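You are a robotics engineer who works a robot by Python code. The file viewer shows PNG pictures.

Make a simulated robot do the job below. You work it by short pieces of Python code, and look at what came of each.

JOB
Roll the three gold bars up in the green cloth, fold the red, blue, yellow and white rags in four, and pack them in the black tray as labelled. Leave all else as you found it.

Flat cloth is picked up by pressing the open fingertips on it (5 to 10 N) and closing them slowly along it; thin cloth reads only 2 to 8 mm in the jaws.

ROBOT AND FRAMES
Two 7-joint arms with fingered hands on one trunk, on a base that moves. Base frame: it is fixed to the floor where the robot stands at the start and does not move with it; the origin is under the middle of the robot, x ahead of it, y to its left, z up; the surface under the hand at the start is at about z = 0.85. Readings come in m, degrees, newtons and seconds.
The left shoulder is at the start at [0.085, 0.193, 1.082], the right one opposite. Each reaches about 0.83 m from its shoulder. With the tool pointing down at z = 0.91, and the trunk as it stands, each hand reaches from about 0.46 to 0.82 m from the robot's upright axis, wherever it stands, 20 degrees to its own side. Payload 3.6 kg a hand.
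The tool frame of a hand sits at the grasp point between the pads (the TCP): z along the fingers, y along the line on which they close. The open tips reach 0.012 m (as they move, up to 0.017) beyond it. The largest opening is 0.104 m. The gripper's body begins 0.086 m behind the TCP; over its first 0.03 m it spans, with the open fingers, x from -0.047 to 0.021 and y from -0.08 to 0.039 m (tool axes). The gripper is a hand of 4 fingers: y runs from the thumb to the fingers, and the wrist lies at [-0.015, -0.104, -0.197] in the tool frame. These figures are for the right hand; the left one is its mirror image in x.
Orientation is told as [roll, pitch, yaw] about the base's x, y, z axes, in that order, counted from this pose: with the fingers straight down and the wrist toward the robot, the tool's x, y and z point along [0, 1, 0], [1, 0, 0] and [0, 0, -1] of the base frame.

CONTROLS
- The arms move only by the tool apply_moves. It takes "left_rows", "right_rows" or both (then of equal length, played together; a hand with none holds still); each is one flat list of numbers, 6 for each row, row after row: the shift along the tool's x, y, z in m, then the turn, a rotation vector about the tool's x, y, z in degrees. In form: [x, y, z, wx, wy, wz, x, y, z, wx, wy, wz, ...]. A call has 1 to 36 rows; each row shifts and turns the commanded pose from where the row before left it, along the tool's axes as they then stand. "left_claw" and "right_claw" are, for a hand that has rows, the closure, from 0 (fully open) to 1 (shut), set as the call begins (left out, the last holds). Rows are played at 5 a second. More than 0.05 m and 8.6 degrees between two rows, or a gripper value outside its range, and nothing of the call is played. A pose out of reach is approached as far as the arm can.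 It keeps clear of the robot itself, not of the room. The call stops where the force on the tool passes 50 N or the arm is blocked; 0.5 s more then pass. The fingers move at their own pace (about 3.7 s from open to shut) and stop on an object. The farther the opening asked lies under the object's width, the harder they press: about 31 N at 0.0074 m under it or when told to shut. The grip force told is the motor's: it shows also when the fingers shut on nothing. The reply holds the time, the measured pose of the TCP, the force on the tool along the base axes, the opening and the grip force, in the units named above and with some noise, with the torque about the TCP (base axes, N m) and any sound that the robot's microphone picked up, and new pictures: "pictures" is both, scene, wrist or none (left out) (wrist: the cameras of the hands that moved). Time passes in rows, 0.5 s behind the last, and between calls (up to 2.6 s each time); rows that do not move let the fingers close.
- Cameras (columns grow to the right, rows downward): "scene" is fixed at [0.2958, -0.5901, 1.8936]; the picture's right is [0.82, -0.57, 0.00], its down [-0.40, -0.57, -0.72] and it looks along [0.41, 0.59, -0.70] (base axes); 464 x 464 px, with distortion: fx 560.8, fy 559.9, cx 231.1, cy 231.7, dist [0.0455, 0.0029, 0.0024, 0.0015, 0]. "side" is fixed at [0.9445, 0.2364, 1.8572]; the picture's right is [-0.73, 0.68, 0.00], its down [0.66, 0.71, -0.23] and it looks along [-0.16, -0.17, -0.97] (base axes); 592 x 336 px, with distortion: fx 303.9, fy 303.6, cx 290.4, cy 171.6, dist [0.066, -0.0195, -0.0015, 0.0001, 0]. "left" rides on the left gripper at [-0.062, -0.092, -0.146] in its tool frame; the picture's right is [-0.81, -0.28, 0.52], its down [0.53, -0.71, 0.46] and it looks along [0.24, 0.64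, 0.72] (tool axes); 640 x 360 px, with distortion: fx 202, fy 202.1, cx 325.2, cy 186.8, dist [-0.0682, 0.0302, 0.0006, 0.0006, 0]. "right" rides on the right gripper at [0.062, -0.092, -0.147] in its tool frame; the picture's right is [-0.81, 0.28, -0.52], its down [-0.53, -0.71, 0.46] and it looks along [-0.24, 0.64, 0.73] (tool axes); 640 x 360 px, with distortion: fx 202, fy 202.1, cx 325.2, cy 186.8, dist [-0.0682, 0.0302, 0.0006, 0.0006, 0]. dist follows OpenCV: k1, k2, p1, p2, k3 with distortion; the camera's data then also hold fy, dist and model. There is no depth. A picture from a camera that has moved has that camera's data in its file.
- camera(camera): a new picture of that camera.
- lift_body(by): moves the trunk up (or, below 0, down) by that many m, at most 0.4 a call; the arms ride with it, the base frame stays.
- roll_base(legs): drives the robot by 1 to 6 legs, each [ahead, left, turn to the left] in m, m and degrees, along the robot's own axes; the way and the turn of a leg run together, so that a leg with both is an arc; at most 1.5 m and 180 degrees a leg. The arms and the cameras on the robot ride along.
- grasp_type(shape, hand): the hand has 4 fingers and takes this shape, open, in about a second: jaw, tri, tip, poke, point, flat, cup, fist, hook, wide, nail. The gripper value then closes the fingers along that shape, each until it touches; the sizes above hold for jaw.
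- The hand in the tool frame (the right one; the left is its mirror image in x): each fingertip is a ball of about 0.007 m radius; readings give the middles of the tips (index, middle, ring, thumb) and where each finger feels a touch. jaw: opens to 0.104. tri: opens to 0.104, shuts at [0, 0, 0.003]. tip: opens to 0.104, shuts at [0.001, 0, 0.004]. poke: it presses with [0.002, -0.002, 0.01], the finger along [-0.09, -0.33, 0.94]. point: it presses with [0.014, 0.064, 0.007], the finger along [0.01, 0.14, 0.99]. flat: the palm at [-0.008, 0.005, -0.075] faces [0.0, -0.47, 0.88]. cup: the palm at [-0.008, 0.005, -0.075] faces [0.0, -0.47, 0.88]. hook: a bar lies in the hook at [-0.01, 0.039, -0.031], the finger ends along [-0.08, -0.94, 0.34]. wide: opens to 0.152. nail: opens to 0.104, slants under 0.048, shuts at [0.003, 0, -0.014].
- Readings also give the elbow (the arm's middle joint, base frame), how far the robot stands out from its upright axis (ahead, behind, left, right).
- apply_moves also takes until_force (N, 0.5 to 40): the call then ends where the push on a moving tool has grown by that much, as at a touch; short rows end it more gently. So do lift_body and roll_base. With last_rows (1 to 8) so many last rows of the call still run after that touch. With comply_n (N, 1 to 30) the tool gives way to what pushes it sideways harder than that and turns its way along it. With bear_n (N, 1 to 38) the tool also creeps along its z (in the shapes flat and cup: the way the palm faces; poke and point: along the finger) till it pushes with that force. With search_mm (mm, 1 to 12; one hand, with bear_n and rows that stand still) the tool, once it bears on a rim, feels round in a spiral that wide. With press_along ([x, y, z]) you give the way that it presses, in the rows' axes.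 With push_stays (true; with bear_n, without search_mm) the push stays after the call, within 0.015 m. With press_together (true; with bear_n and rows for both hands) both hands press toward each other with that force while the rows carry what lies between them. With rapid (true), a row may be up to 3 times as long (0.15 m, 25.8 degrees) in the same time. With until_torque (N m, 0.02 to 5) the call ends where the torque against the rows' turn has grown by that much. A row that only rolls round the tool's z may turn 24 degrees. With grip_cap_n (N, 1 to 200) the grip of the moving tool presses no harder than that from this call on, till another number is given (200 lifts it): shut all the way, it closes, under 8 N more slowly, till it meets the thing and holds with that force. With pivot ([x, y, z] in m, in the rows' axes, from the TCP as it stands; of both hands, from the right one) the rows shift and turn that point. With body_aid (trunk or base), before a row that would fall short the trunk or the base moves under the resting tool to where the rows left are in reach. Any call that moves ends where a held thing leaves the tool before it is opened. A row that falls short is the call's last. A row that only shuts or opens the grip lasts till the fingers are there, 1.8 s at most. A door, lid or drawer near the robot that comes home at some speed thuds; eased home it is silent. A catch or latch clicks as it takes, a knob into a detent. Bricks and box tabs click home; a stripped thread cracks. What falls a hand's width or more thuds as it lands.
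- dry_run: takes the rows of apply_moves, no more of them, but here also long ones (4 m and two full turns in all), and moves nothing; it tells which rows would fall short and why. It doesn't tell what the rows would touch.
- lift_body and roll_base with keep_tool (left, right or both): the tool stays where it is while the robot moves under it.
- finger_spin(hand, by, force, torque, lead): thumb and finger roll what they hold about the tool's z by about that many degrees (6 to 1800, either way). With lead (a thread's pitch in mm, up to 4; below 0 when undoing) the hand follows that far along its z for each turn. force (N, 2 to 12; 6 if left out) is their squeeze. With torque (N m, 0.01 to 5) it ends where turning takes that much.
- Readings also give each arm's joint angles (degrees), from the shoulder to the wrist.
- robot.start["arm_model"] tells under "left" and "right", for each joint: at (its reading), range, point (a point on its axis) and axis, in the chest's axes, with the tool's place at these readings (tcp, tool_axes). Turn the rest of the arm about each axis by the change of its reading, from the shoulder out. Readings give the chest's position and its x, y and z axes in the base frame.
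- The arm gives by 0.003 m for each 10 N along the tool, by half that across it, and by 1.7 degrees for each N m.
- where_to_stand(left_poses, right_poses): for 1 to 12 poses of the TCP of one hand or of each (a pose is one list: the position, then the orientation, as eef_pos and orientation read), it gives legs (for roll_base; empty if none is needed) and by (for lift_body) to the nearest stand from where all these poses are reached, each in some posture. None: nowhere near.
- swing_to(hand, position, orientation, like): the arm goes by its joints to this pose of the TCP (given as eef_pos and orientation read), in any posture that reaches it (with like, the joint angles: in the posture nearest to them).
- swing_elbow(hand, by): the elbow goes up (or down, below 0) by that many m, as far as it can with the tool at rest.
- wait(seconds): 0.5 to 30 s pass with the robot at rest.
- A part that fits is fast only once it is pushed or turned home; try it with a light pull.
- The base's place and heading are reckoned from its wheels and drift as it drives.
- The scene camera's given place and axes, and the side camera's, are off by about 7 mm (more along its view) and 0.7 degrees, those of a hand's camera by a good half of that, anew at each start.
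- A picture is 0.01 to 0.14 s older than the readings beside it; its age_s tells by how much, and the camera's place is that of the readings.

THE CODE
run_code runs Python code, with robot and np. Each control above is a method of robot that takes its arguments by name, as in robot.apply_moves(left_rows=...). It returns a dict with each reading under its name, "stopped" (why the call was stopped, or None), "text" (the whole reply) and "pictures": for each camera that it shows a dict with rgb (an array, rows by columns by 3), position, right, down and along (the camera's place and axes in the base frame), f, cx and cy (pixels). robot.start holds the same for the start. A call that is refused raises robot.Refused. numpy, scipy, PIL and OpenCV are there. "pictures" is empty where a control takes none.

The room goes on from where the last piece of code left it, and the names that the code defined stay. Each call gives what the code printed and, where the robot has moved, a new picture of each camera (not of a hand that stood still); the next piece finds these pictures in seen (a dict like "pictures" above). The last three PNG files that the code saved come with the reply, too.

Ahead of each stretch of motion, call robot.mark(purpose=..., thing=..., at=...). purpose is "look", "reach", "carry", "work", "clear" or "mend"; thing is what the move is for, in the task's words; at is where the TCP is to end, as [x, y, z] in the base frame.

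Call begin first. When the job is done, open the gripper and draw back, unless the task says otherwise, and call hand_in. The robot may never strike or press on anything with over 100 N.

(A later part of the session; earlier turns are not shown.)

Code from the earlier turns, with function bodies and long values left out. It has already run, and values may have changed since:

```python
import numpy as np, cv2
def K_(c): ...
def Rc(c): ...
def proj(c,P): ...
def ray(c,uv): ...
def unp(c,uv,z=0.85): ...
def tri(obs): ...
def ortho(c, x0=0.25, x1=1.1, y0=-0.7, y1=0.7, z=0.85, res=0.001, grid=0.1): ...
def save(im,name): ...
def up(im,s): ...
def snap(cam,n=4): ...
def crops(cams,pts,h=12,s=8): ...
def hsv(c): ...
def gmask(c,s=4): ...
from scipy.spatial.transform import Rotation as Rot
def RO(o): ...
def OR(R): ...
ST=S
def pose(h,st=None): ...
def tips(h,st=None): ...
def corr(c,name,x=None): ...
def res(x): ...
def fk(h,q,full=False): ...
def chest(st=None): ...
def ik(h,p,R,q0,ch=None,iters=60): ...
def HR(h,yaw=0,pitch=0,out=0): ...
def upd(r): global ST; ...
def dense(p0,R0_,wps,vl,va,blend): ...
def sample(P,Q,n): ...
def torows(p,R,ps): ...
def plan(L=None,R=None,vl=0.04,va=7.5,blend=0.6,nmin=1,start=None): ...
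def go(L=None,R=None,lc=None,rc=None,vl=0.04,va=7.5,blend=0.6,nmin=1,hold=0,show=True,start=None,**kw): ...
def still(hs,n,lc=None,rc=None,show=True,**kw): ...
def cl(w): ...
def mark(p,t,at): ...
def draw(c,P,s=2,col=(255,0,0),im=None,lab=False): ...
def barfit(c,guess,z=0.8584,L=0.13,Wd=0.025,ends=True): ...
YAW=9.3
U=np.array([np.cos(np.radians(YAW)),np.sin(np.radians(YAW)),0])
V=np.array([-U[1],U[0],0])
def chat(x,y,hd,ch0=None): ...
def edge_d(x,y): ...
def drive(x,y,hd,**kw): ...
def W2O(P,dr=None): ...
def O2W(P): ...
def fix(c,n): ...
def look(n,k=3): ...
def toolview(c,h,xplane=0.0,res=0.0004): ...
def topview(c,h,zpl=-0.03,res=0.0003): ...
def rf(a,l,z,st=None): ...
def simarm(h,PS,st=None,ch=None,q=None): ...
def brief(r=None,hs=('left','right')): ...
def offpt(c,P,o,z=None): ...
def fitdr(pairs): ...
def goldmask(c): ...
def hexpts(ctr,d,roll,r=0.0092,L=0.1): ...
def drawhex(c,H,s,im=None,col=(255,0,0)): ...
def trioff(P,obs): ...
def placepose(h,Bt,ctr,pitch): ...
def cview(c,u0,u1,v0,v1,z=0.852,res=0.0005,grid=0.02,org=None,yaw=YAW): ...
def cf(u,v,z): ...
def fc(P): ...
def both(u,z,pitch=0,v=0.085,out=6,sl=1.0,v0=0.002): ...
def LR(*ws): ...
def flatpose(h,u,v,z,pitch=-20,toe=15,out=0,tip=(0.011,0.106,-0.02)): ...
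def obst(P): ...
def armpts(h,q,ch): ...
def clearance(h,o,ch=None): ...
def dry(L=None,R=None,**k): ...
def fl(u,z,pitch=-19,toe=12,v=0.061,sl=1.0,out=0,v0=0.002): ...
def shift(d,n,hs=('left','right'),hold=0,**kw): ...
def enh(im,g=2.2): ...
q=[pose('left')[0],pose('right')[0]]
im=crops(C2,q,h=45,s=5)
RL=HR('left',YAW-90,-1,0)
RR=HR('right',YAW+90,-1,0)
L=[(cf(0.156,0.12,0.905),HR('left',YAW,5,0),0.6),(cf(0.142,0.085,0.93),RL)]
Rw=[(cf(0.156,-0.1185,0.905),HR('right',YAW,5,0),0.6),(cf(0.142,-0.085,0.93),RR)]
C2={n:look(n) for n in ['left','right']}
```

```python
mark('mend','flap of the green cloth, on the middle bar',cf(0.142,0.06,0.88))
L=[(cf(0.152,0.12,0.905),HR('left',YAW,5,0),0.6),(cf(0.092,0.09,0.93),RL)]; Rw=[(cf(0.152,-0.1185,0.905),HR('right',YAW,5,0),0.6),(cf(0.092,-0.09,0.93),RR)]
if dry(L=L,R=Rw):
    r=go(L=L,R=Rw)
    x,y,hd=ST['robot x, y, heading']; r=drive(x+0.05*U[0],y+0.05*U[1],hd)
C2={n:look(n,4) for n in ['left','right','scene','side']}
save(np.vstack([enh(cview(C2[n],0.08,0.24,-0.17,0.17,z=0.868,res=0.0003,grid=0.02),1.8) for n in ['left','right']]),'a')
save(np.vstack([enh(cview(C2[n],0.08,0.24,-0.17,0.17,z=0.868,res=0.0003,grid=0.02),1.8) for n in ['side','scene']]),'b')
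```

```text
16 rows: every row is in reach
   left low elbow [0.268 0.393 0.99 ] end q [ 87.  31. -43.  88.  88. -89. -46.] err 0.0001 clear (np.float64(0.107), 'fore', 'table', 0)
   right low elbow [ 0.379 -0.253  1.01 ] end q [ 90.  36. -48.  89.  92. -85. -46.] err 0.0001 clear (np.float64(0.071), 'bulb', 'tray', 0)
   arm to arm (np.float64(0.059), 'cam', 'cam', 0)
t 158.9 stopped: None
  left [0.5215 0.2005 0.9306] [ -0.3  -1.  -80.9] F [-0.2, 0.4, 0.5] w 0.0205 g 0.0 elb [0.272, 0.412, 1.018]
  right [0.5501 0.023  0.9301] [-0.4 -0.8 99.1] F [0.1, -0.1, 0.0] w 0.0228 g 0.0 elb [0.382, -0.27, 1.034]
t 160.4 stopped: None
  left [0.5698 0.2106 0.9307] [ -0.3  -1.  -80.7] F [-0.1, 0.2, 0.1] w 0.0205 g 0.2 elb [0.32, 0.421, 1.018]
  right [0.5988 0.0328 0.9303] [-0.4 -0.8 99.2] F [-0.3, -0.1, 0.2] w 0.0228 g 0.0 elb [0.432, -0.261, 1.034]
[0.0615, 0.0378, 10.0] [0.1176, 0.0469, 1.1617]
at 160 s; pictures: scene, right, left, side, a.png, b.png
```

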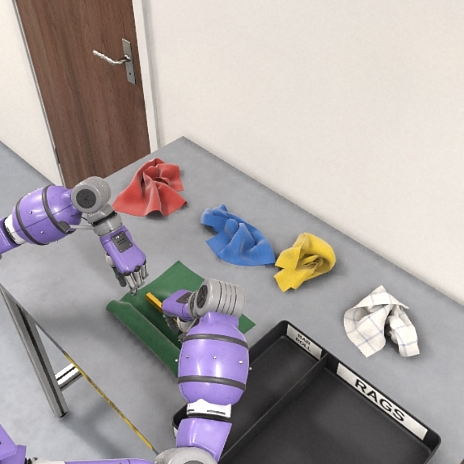

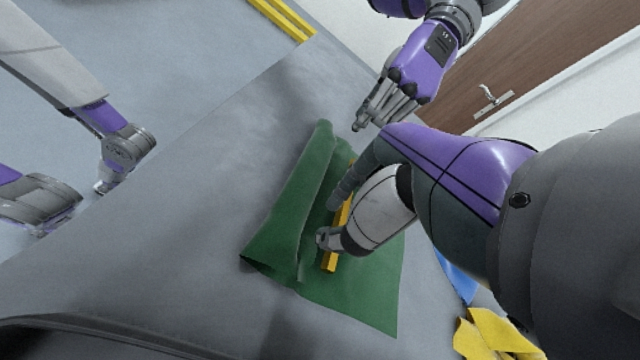

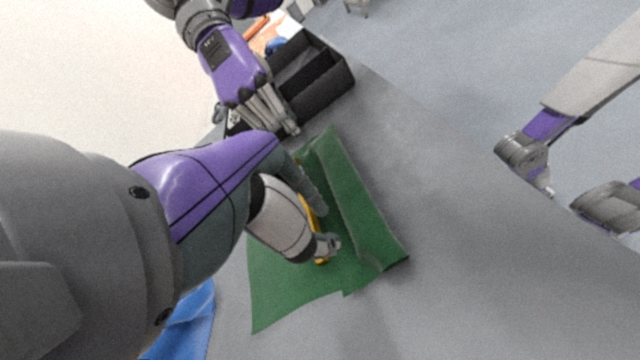

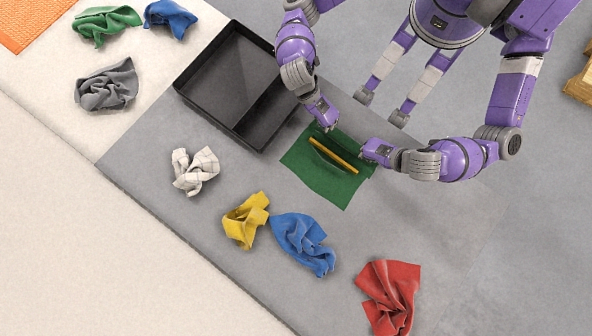

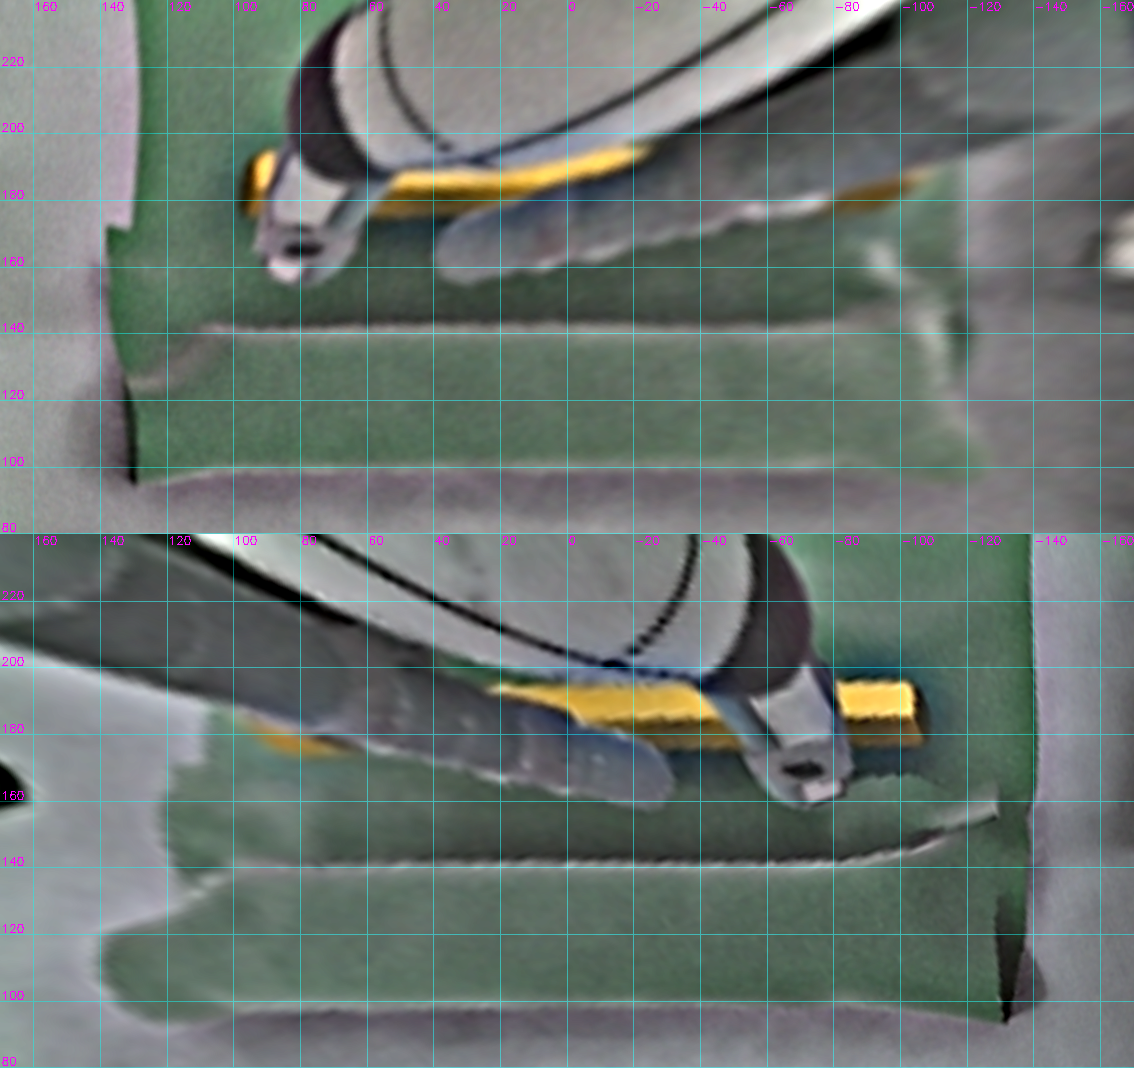

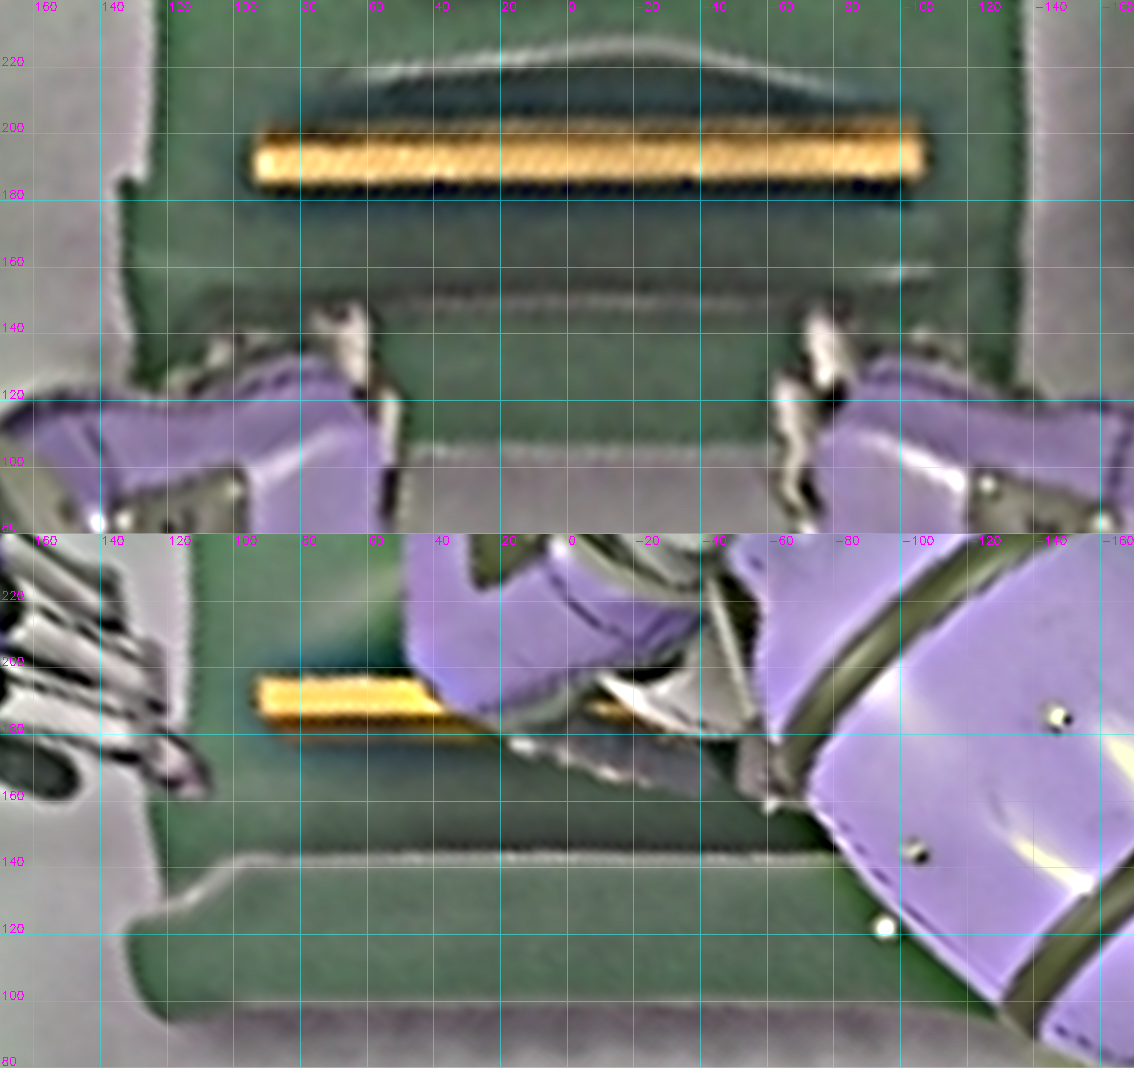

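```python
upd(robot.grasp_type(shape='jaw',hand='left')); r=upd(robot.grasp_type(shape='jaw',hand='right'))
def side(u,z,v=0.059,pitch=2.5,tilt=0,sl=1.0,v0=-0.005):
    # hands yawed inward; tilt>0 leans the wrists forward (about the V axis)
    T=Rot.from_rotvec(V*np.radians(tilt)).as_matrix()
    return (cf(u,v0+v,z),T@HR('left',YAW-90,pitch,0),sl),(cf(u,v0-v,z),T@HR('right',YAW+90,pitch,0),sl)
L,Rw=LR(side(0.134,0.915,0.088,sl=0.3),side(0.134,0.890,0.073,sl=0.3))
if dry(L=L,R=Rw): r=go(L=L,R=Rw,lc=cl(0.027),rc=cl(0.027),nmin=15)
L,Rw=LR(side(0.134,0.8825,0.0715))
r=go(L=L,R=Rw,vl=0.004,blend=0.2,show=False)
r=still(['left','right'],5,bear_n=4); print(fc(tips('left')),fc(tips('right')),r['left_wrist_torque'],r['right_wrist_torque'])
```

```text
8 rows: every row is in reach
   left low elbow [0.321 0.408 1.002] end q [ 84.  28. -46.  89.  81. -87. -44.] err 0.0001 clear (np.float64(0.101), 'elbow', 'table', 7)
   right low elbow [ 0.428 -0.255  1.02 ] end q [ 86.  34. -51.  90.  87. -83. -45.] err 0.0001 clear (np.float64(0.067), 'fore', 'tray', 6)
   arm to arm (np.float64(0.191), 'j7', 'j7', 7)
t 167.1 stopped: None
  left [0.5666 0.1858 0.8898] [  0.    2.4 -80.7] F [0.0, 0.3, 0.3] w 0.0281 g 0.0 elb [0.32, 0.407, 1.002]
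  right [0.5904 0.0411 0.8897] [-0.1  2.1 99.2] F [-0.3, 0.1, 0.1] w 0.0276 g 0.1 elb [0.427, -0.256, 1.018]
t 169.6 stopped: None
  left [0.5663 0.1835 0.8809] [  0.1   2.2 -80.7] F [0.4, 0.5, 5.1] w 0.0281 g 0.1 elb [0.318, 0.406, 0.997]
  right [0.5897 0.0433 0.8804] [-0.1  2.6 99.2] F [-0.9, 0.2, 3.8] w 0.0276 g 0.1 elb [0.426, -0.253, 1.015]
     left_mean force : [-0.1, 0.31, 3.02]
     right_mean force : [-0.53, 0.14, 2.48]
[[0.1275 0.0463 0.8754]
 [0.1441 0.045  0.8762]
 [0.1613 0.0452 0.8798]
 [0.1342 0.088  0.8794]] [[ 0.1281 -0.0566  0.8761]
 [ 0.1442 -0.0559  0.8753]
 [ 0.1605 -0.0549  0.8793]
 [ 0.1338 -0.0968  0.8784]] [-0.11, -0.02, 0.05] [0.07, 0.0, 0.0]
at 170 s; pictures: scene, right, left, side
```

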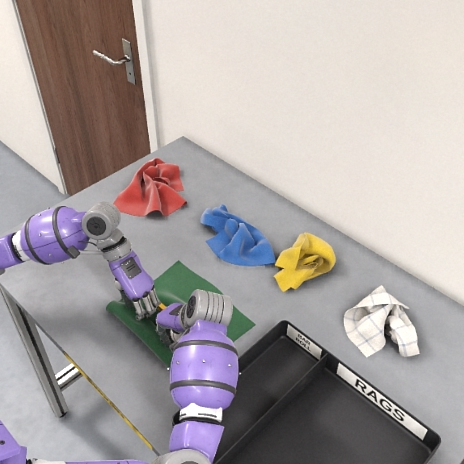

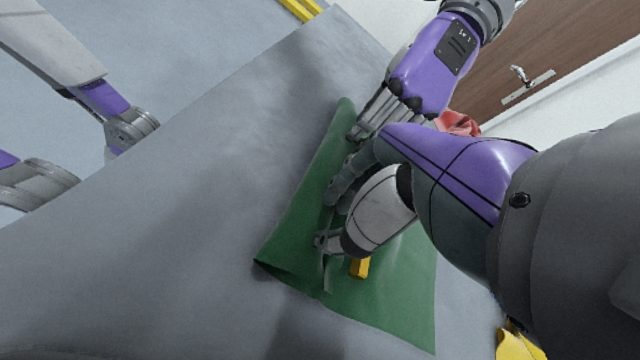

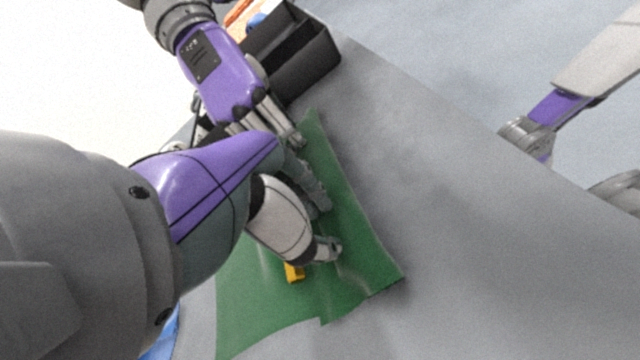

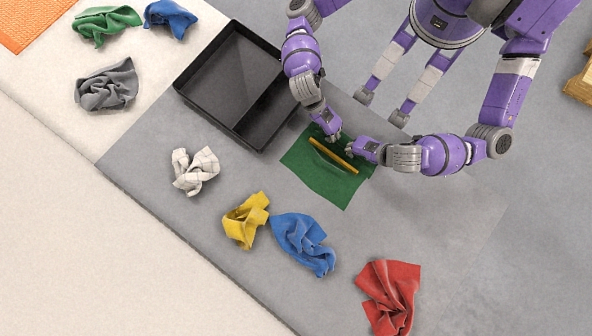

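```python
def cop(h,r=None):
    r=r or ST; p,Rm=pose(h,r); F=np.array(r[h+'_ft_force']); T=np.array(r[h+'_wrist_torque'])
    d=np.cross(F,T)/max(F@F,1e-6); return (Rm.T@d)[:2].round(4)
def turn(h,deg):  # pitch change about tool x
    return list(np.degrees(Rot.from_matrix(HR(h,0,0).T@HR(h,0,deg)).as_rotvec()))
rl=[0,0,0]+[float(v) for v in turn('left',-1.0)]; rr=[0,0,0]+[float(v) for v in turn('right',-1.0)]
r=upd(robot.apply_moves(left_rows=rl*3+[0]*18,right_rows=rr*3+[0]*18,bear_n=4)); brief(r); print(cop('left'),cop('right'))
```

```text
t 171.3 stopped: None
  left [0.5663 0.1839 0.8804] [ -0.2  -0.4 -80.6] F [-0.2, 0.8, 4.9] w 0.0283 g 0.0 elb [0.314, 0.408, 0.993]
  right [0.5895 0.0438 0.8798] [-0.2 -0.2 99.3] F [0.2, -0.4, 3.6] w 0.0274 g 0.0 elb [0.422, -0.258, 1.01]
     left_mean force : [-0.05, 0.74, 3.99]
     right_mean force : [-0.05, -0.49, 3.57]
[-0.0039 -0.0006] [-0.0012  0.0055]
at 171 s; pictures: scene, side
```

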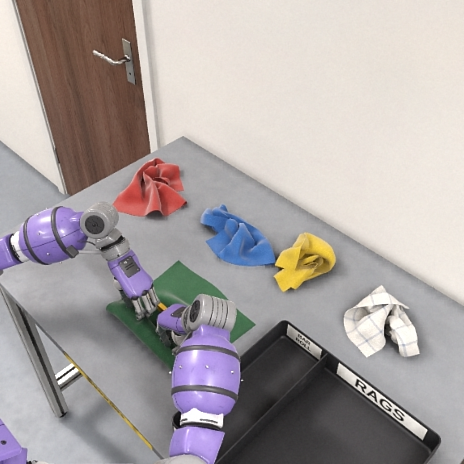

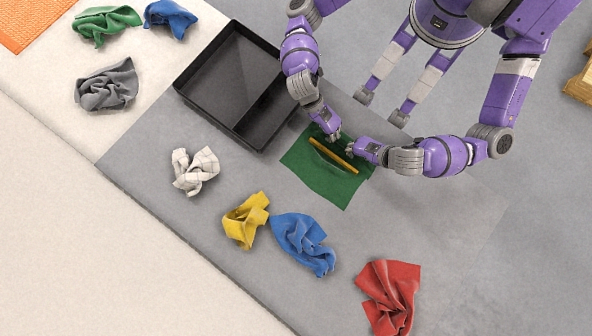

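```python
r=shift({'left':-0.016*V,'right':0.016*V},6,hold=3,left_claw=1.0,right_claw=1.0,bear_n=4,grip_cap_n=15)
print(fc(tips('left')),fc(tips('right')))
L,Rw=LR(side(0.138,0.902,0.0555,pitch=0))
r=go(L=L,R=Rw,vl=0.008,blend=0.3)
C2={n:look(n,3) for n in ['left','right','scene','side']}
save(up(C2['right']['rgb'][60:360,200:480],4),'a');save(up(C2['left']['rgb'][60:360,180:460],4),'b')
```

```text
t 173.7 stopped: None
  left [0.5691 0.1677 0.8811] [ -0.2  -0.4 -80.6] F [0.1, 0.7, 2.6] w 0.0 g 14.7 elb [0.32, 0.399, 0.992]
  right [0.5866 0.0591 0.8793] [-0.2  0.  99.3] F [-0.4, -0.7, 2.0] w 0.0 g 15.0 elb [0.426, -0.247, 1.009]
     left_mean force : [0.06, 1.09, 4.38]
     right_mean force : [-0.15, -0.87, 3.66]
[[0.1302 0.0495 0.8786]
 [0.144  0.0493 0.8767]
 [0.1606 0.0498 0.8815]
 [0.1357 0.0581 0.877 ]] [[ 0.1268 -0.0586  0.875 ]
 [ 0.1446 -0.062   0.8759]
 [ 0.1601 -0.0604  0.8789]
 [ 0.1344 -0.0627  0.8777]]
t 175.3 stopped: None
  left [0.5733 0.1688 0.9011] [  0.1   0.  -80.6] F [-0.2, 0.1, 0.0] w 0.0 g 14.8 elb [0.328, 0.398, 1.002]
  right [0.5917 0.0593 0.9018] [ 0.2 -0.4 99.2] F [-0.1, 0.0, -0.1] w 0.0 g 3.3 elb [0.432, -0.244, 1.018]
at 175 s; pictures: scene, right, left, side, a.png, b.png
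```

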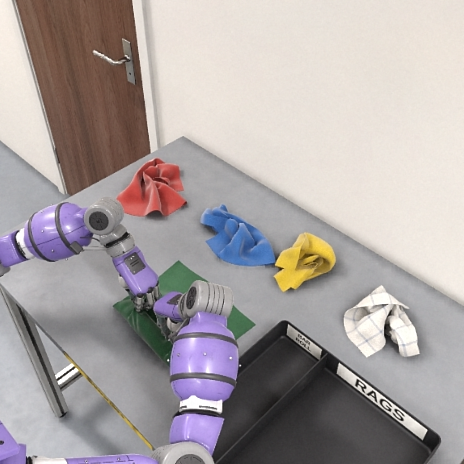

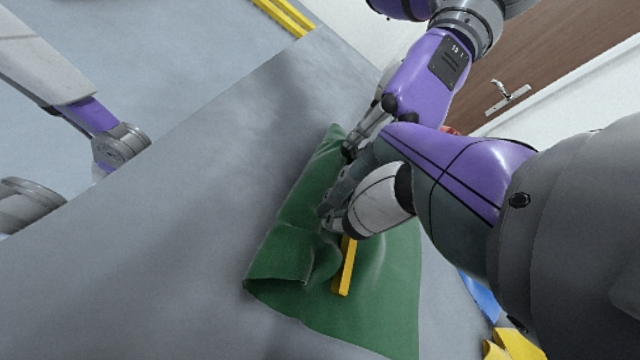

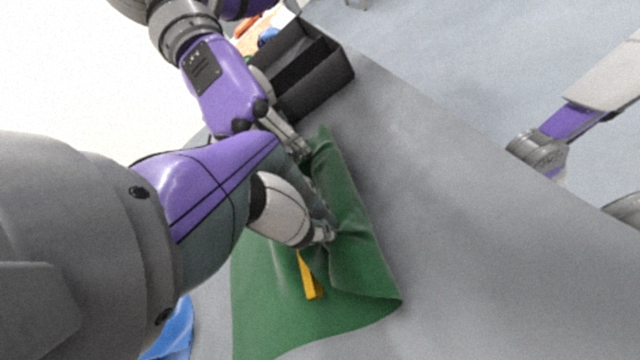

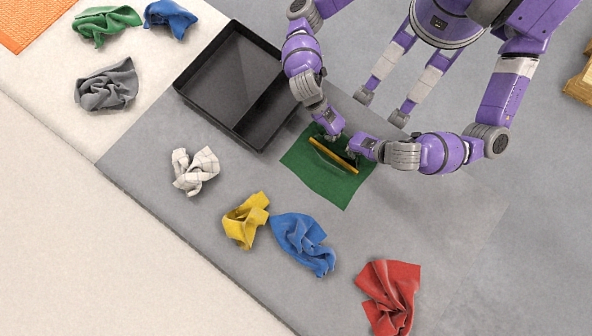

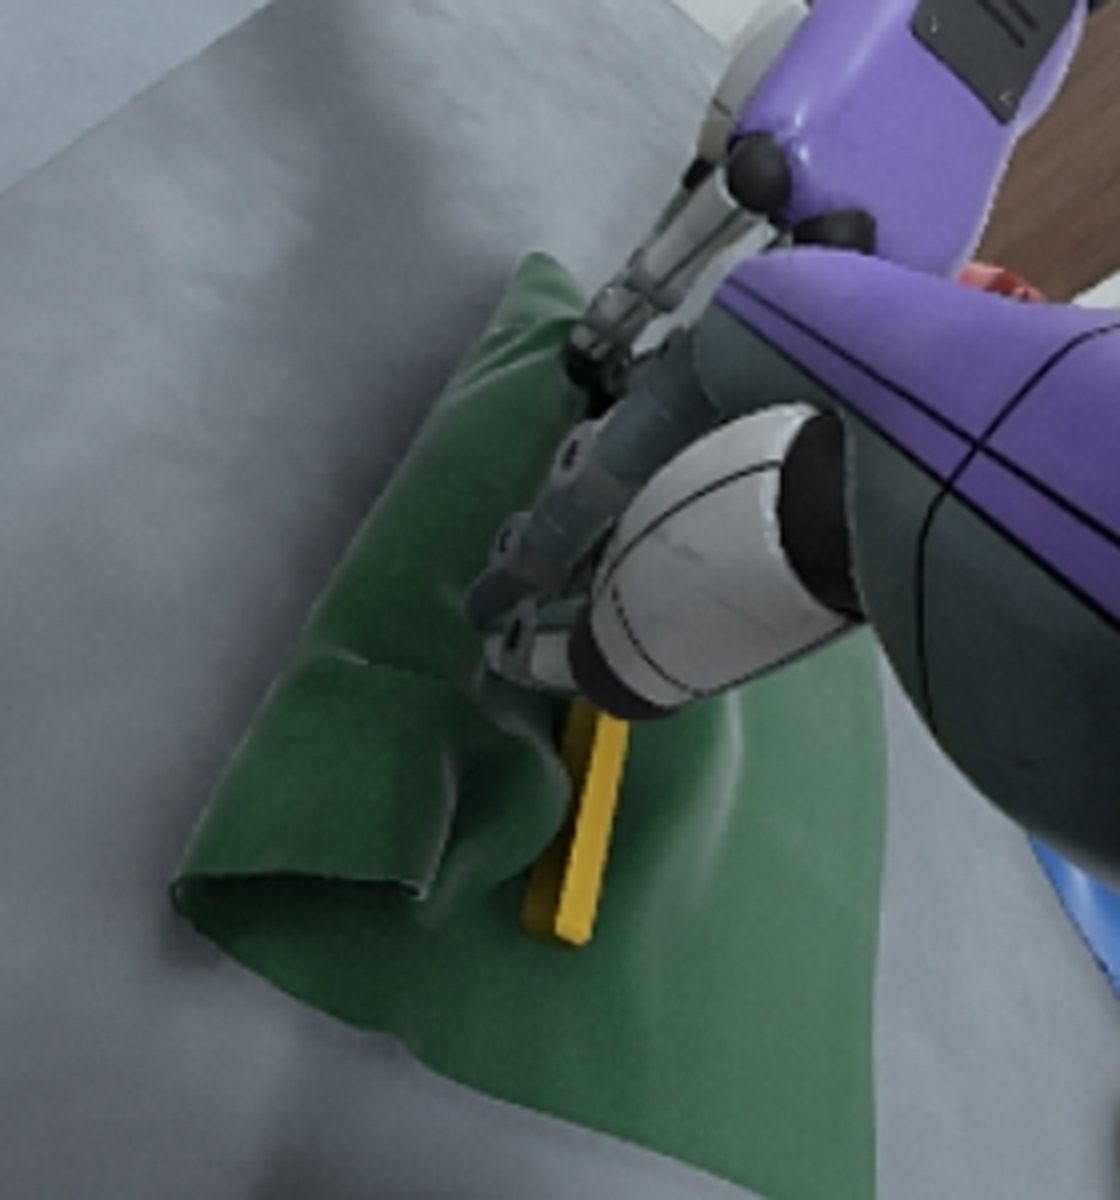

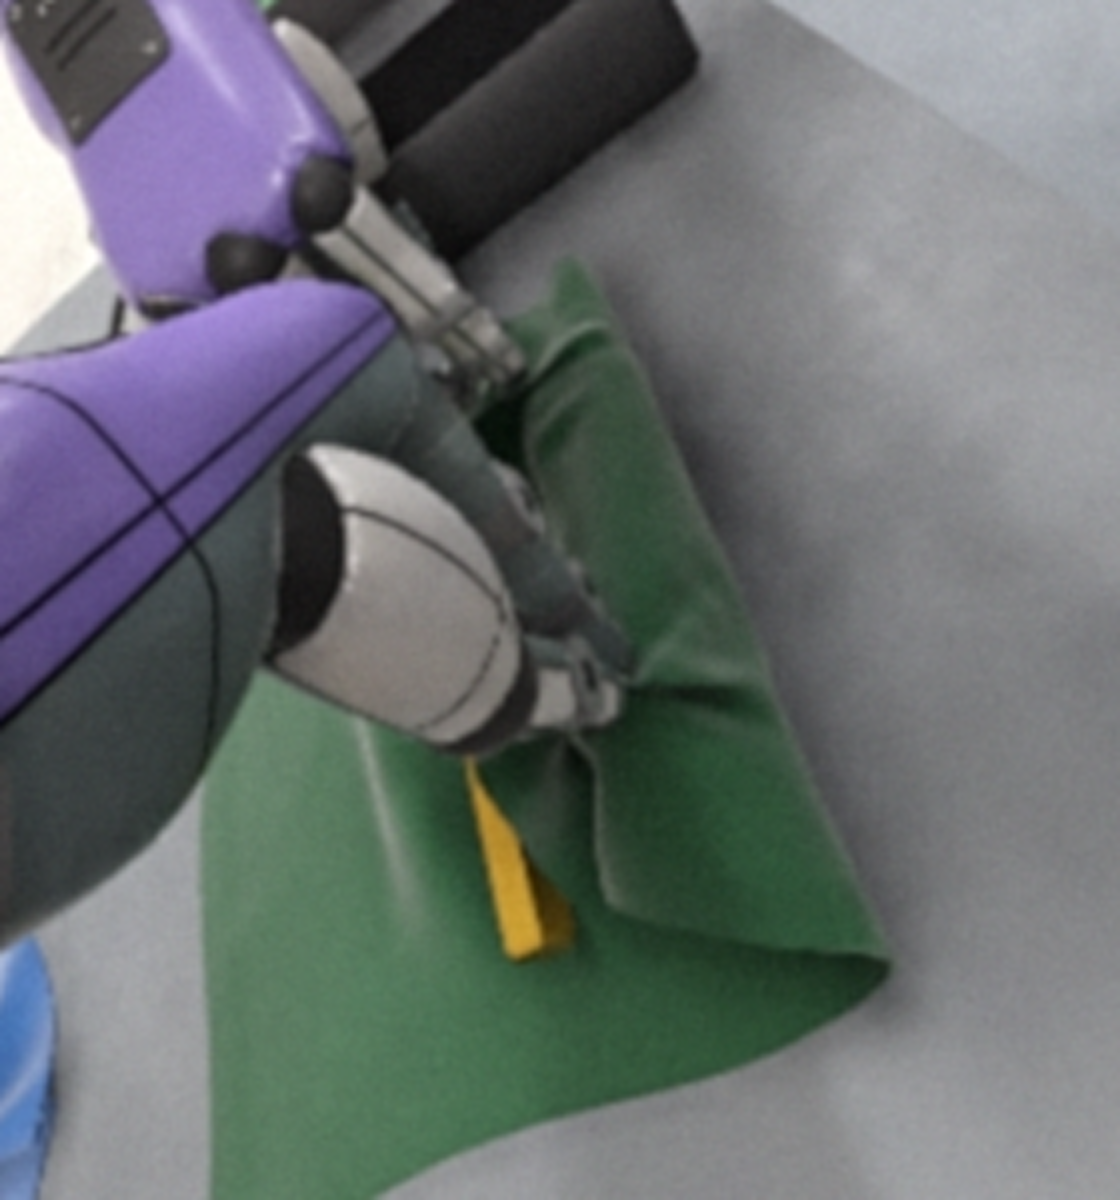

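```python
w=side(0.1375,0.892,0.070,pitch=-0.5)[1]
r=go(R=[w],rc=cl(0.031),nmin=7,show=False)
w=side(0.1375,0.882,0.070,pitch=-0.5)[1]
r=go(R=[w],vl=0.004,blend=0.2,show=False)
r=still(['right'],5,bear_n=5); print(fc(tips('right')),cop('right'))
```

```text
t 179.8 stopped: None
  right [0.5936 0.0452 0.8796] [-0.2 -0.1 99.7] F [0.2, -0.2, 4.8] w 0.0313 g 0.0 elb [0.424, -0.253, 1.01]
     left_mean force : [-0.16, 0.27, 0.04]
     right_mean force : [0.05, -0.14, 3.46]
[[ 0.1324 -0.0524  0.8756]
 [ 0.149  -0.0532  0.8751]
 [ 0.1647 -0.0517  0.8793]
 [ 0.1379 -0.0974  0.8762]] [-0.002  -0.0022]
at 180 s; pictures: scene, right, side
```

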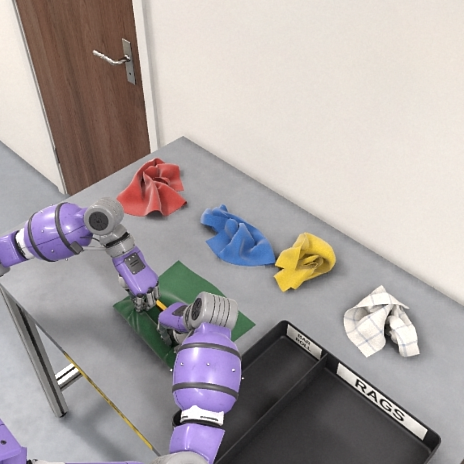

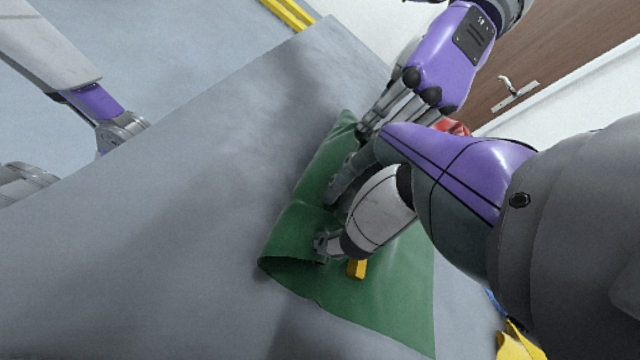

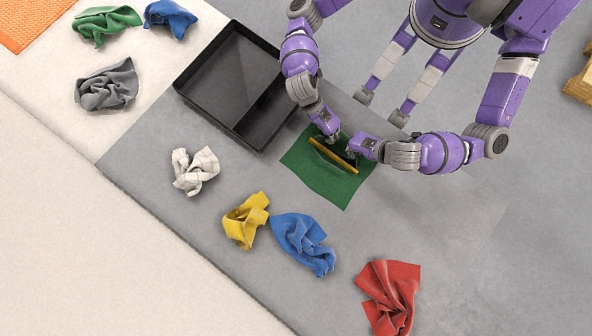

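```python
r=shift(0.0155*V,6,hs=('right',),hold=3,right_claw=1.0,bear_n=5,grip_cap_n=15)
print(fc(tips('right')))
w=side(0.138,0.902,0.0555,pitch=0)[1]
r=go(R=[w],vl=0.008,blend=0.3,hold=1); print(r['right_fingertips'],r['left_grasp_force'])
C2={n:look(n,3) for n in ['left','right','scene','side']}
save(up(C2['right']['rgb'][60:360,200:480],4),'a'); save(cview(C2['side'],0.04,0.36,-0.2,0.2,res=0.0004,z=0.868),'c')
```

```text
t 182.0 stopped: None
  right [0.591  0.0601 0.8804] [-0.3  0.  99.8] F [-1.0, -0.1, 4.8] w 0.0 g 14.9 elb [0.428, -0.243, 1.009]
     left_mean force : [-0.08, 0.2, 0.13]
     right_mean force : [-0.52, -0.74, 5.5]
     right_touch : [None, None, None, [0.0022, -0.0138, 0.0122]]
[[ 0.1325 -0.0567  0.8767]
 [ 0.1495 -0.0596  0.8766]
 [ 0.1656 -0.0595  0.881 ]
 [ 0.1389 -0.0693  0.8762]]
t 183.4 stopped: None
  right [0.5907 0.0597 0.8992] [ 0.2 -0.3 99.3] F [-0.3, 0.0, -0.2] w 0.0 g 14.9 elb [0.431, -0.243, 1.016]
[[0.0077, 0.0037, 0.0047], [-0.0116, 0.0001, 0.0039], [-0.0278, 0.0, -0.0005], [-0.0002, -0.0072, 0.0041]] 15.0
at 183 s; pictures: scene, right, side, a.png, c.png
```

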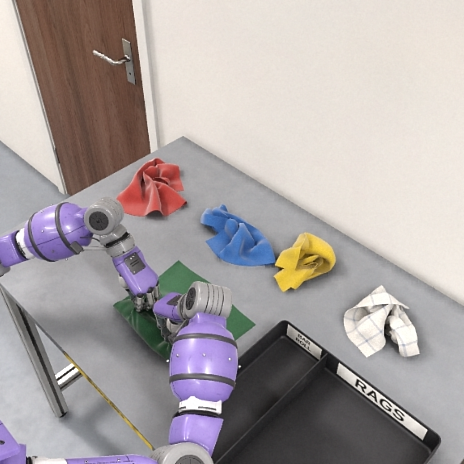

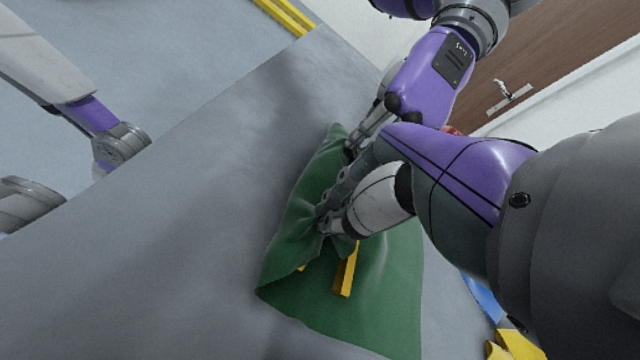

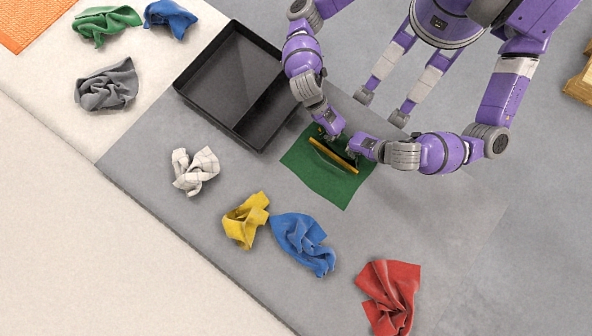

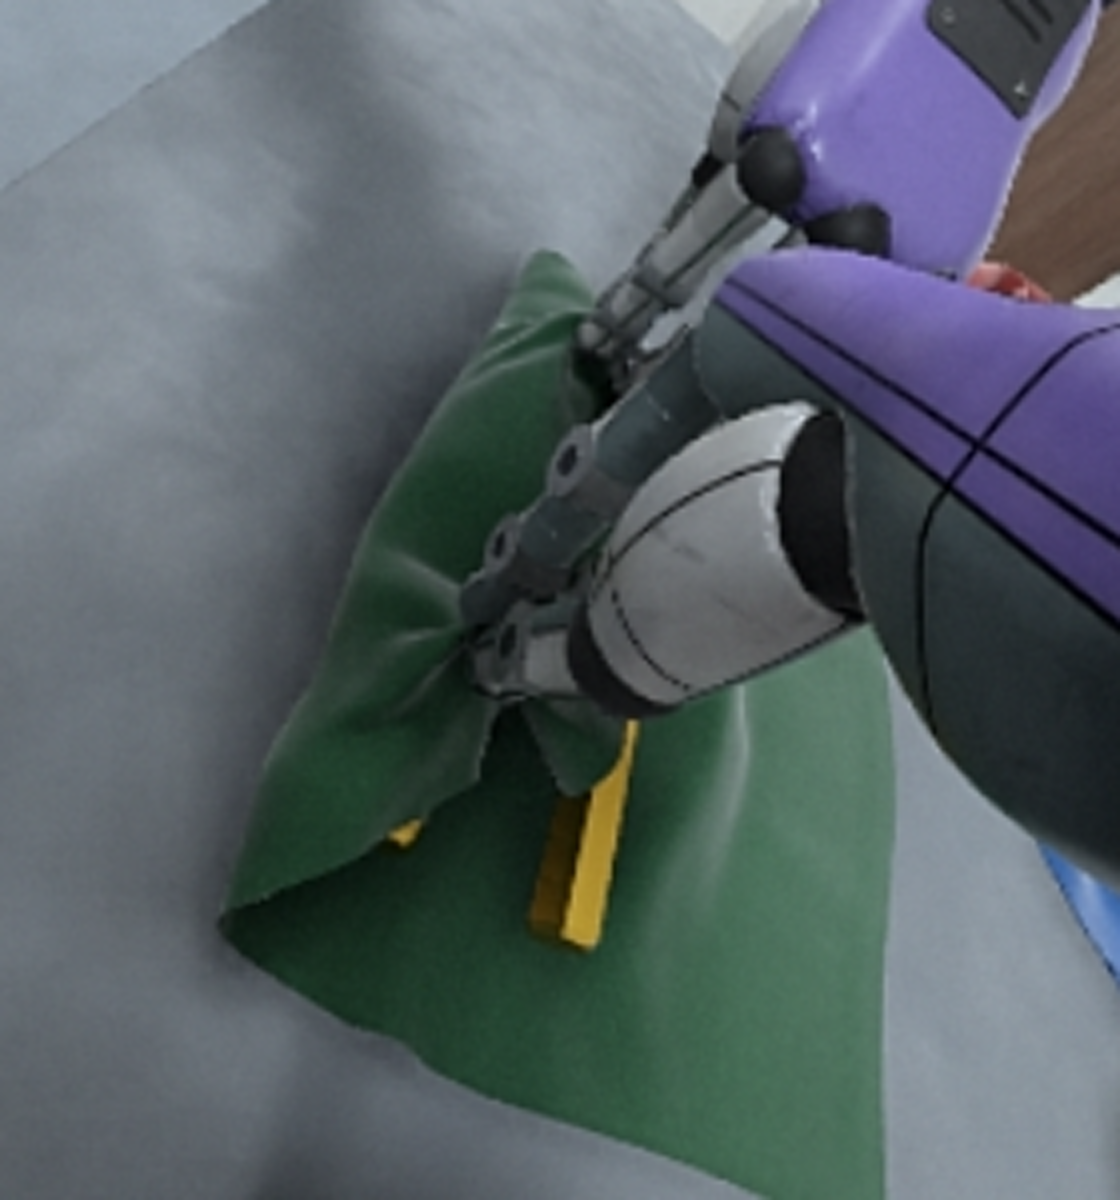

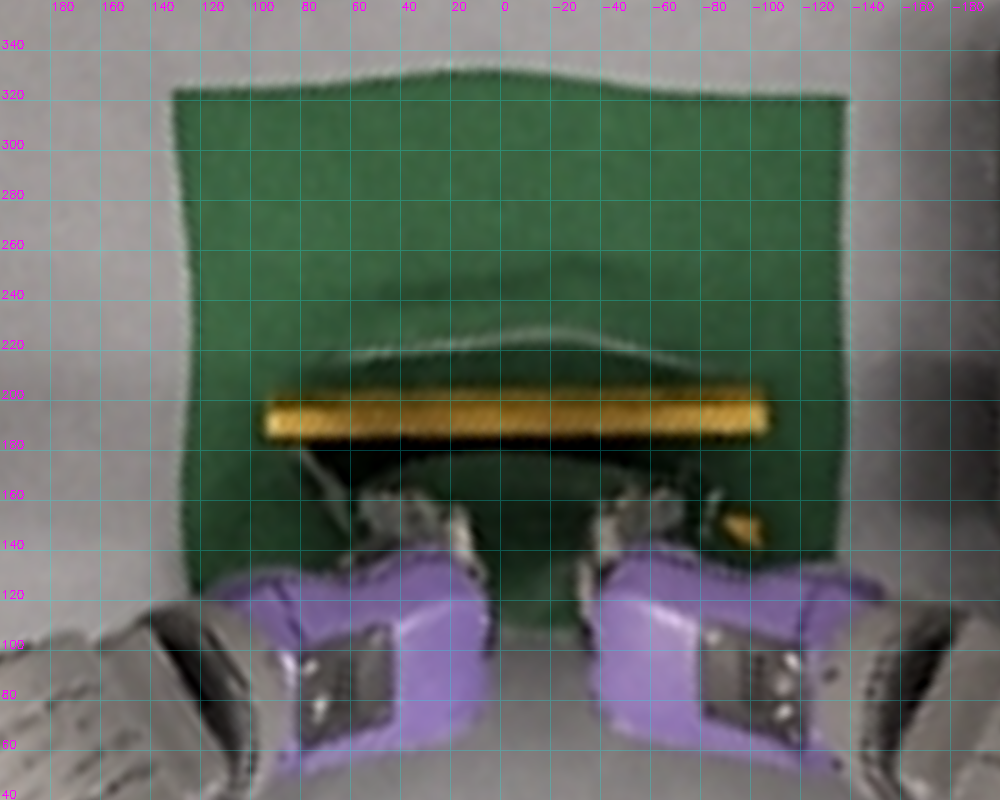

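```python
mark('work','green cloth over the third gold bar',cf(0.205,0.05,0.892))
L,Rw=LR(side(0.150,0.917,0.057,0,-15),side(0.172,0.924,0.058,0,-25))
if dry(L=L,R=Rw,vl=0.008,va=4): r=go(L=L,R=Rw,vl=0.008,va=4,blend=0.3)
C2={n:look(n,3) for n in ['left','right','scene','side']}
save(up(C2['right']['rgb'][60:360,200:480],4),'a');save(up(C2['left']['rgb'][60:360,180:460],4),'b'); save(cview(C2['side'],0.04,0.36,-0.2,0.2,res=0.0004,z=0.868),'c')
```

```text
10 rows: every row is in reach
   left low elbow [0.303 0.421 0.994] end q [ 80.  31. -44. 102.  68. -73. -48.] err 0.0001 clear (np.float64(0.097), 'elbow', 'table', 7)
   right low elbow [ 0.415 -0.274  1.012] end q [ 83.  38. -47. 104.  72. -69. -48.] err 0.0001 clear (np.float64(0.065), 'fore', 'tray', 0)
   arm to arm (np.float64(0.17), 'j7', 'j7', 0)
t 185.6 stopped: None
  left [0.6071 0.1777 0.9237] [ 24.9   0.  -80.9] F [0.0, 0.1, 0.2] w 0.0 g 14.8 elb [0.304, 0.421, 0.994]
  right [0.6254 0.0624 0.9245] [-25.   -0.2  99.3] F [-0.5, -0.2, -0.2] w 0.0 g 15.4 elb [0.414, -0.273, 1.0111]
at 186 s; pictures: scene, right, left, side, a.png, b.png, c.png
```

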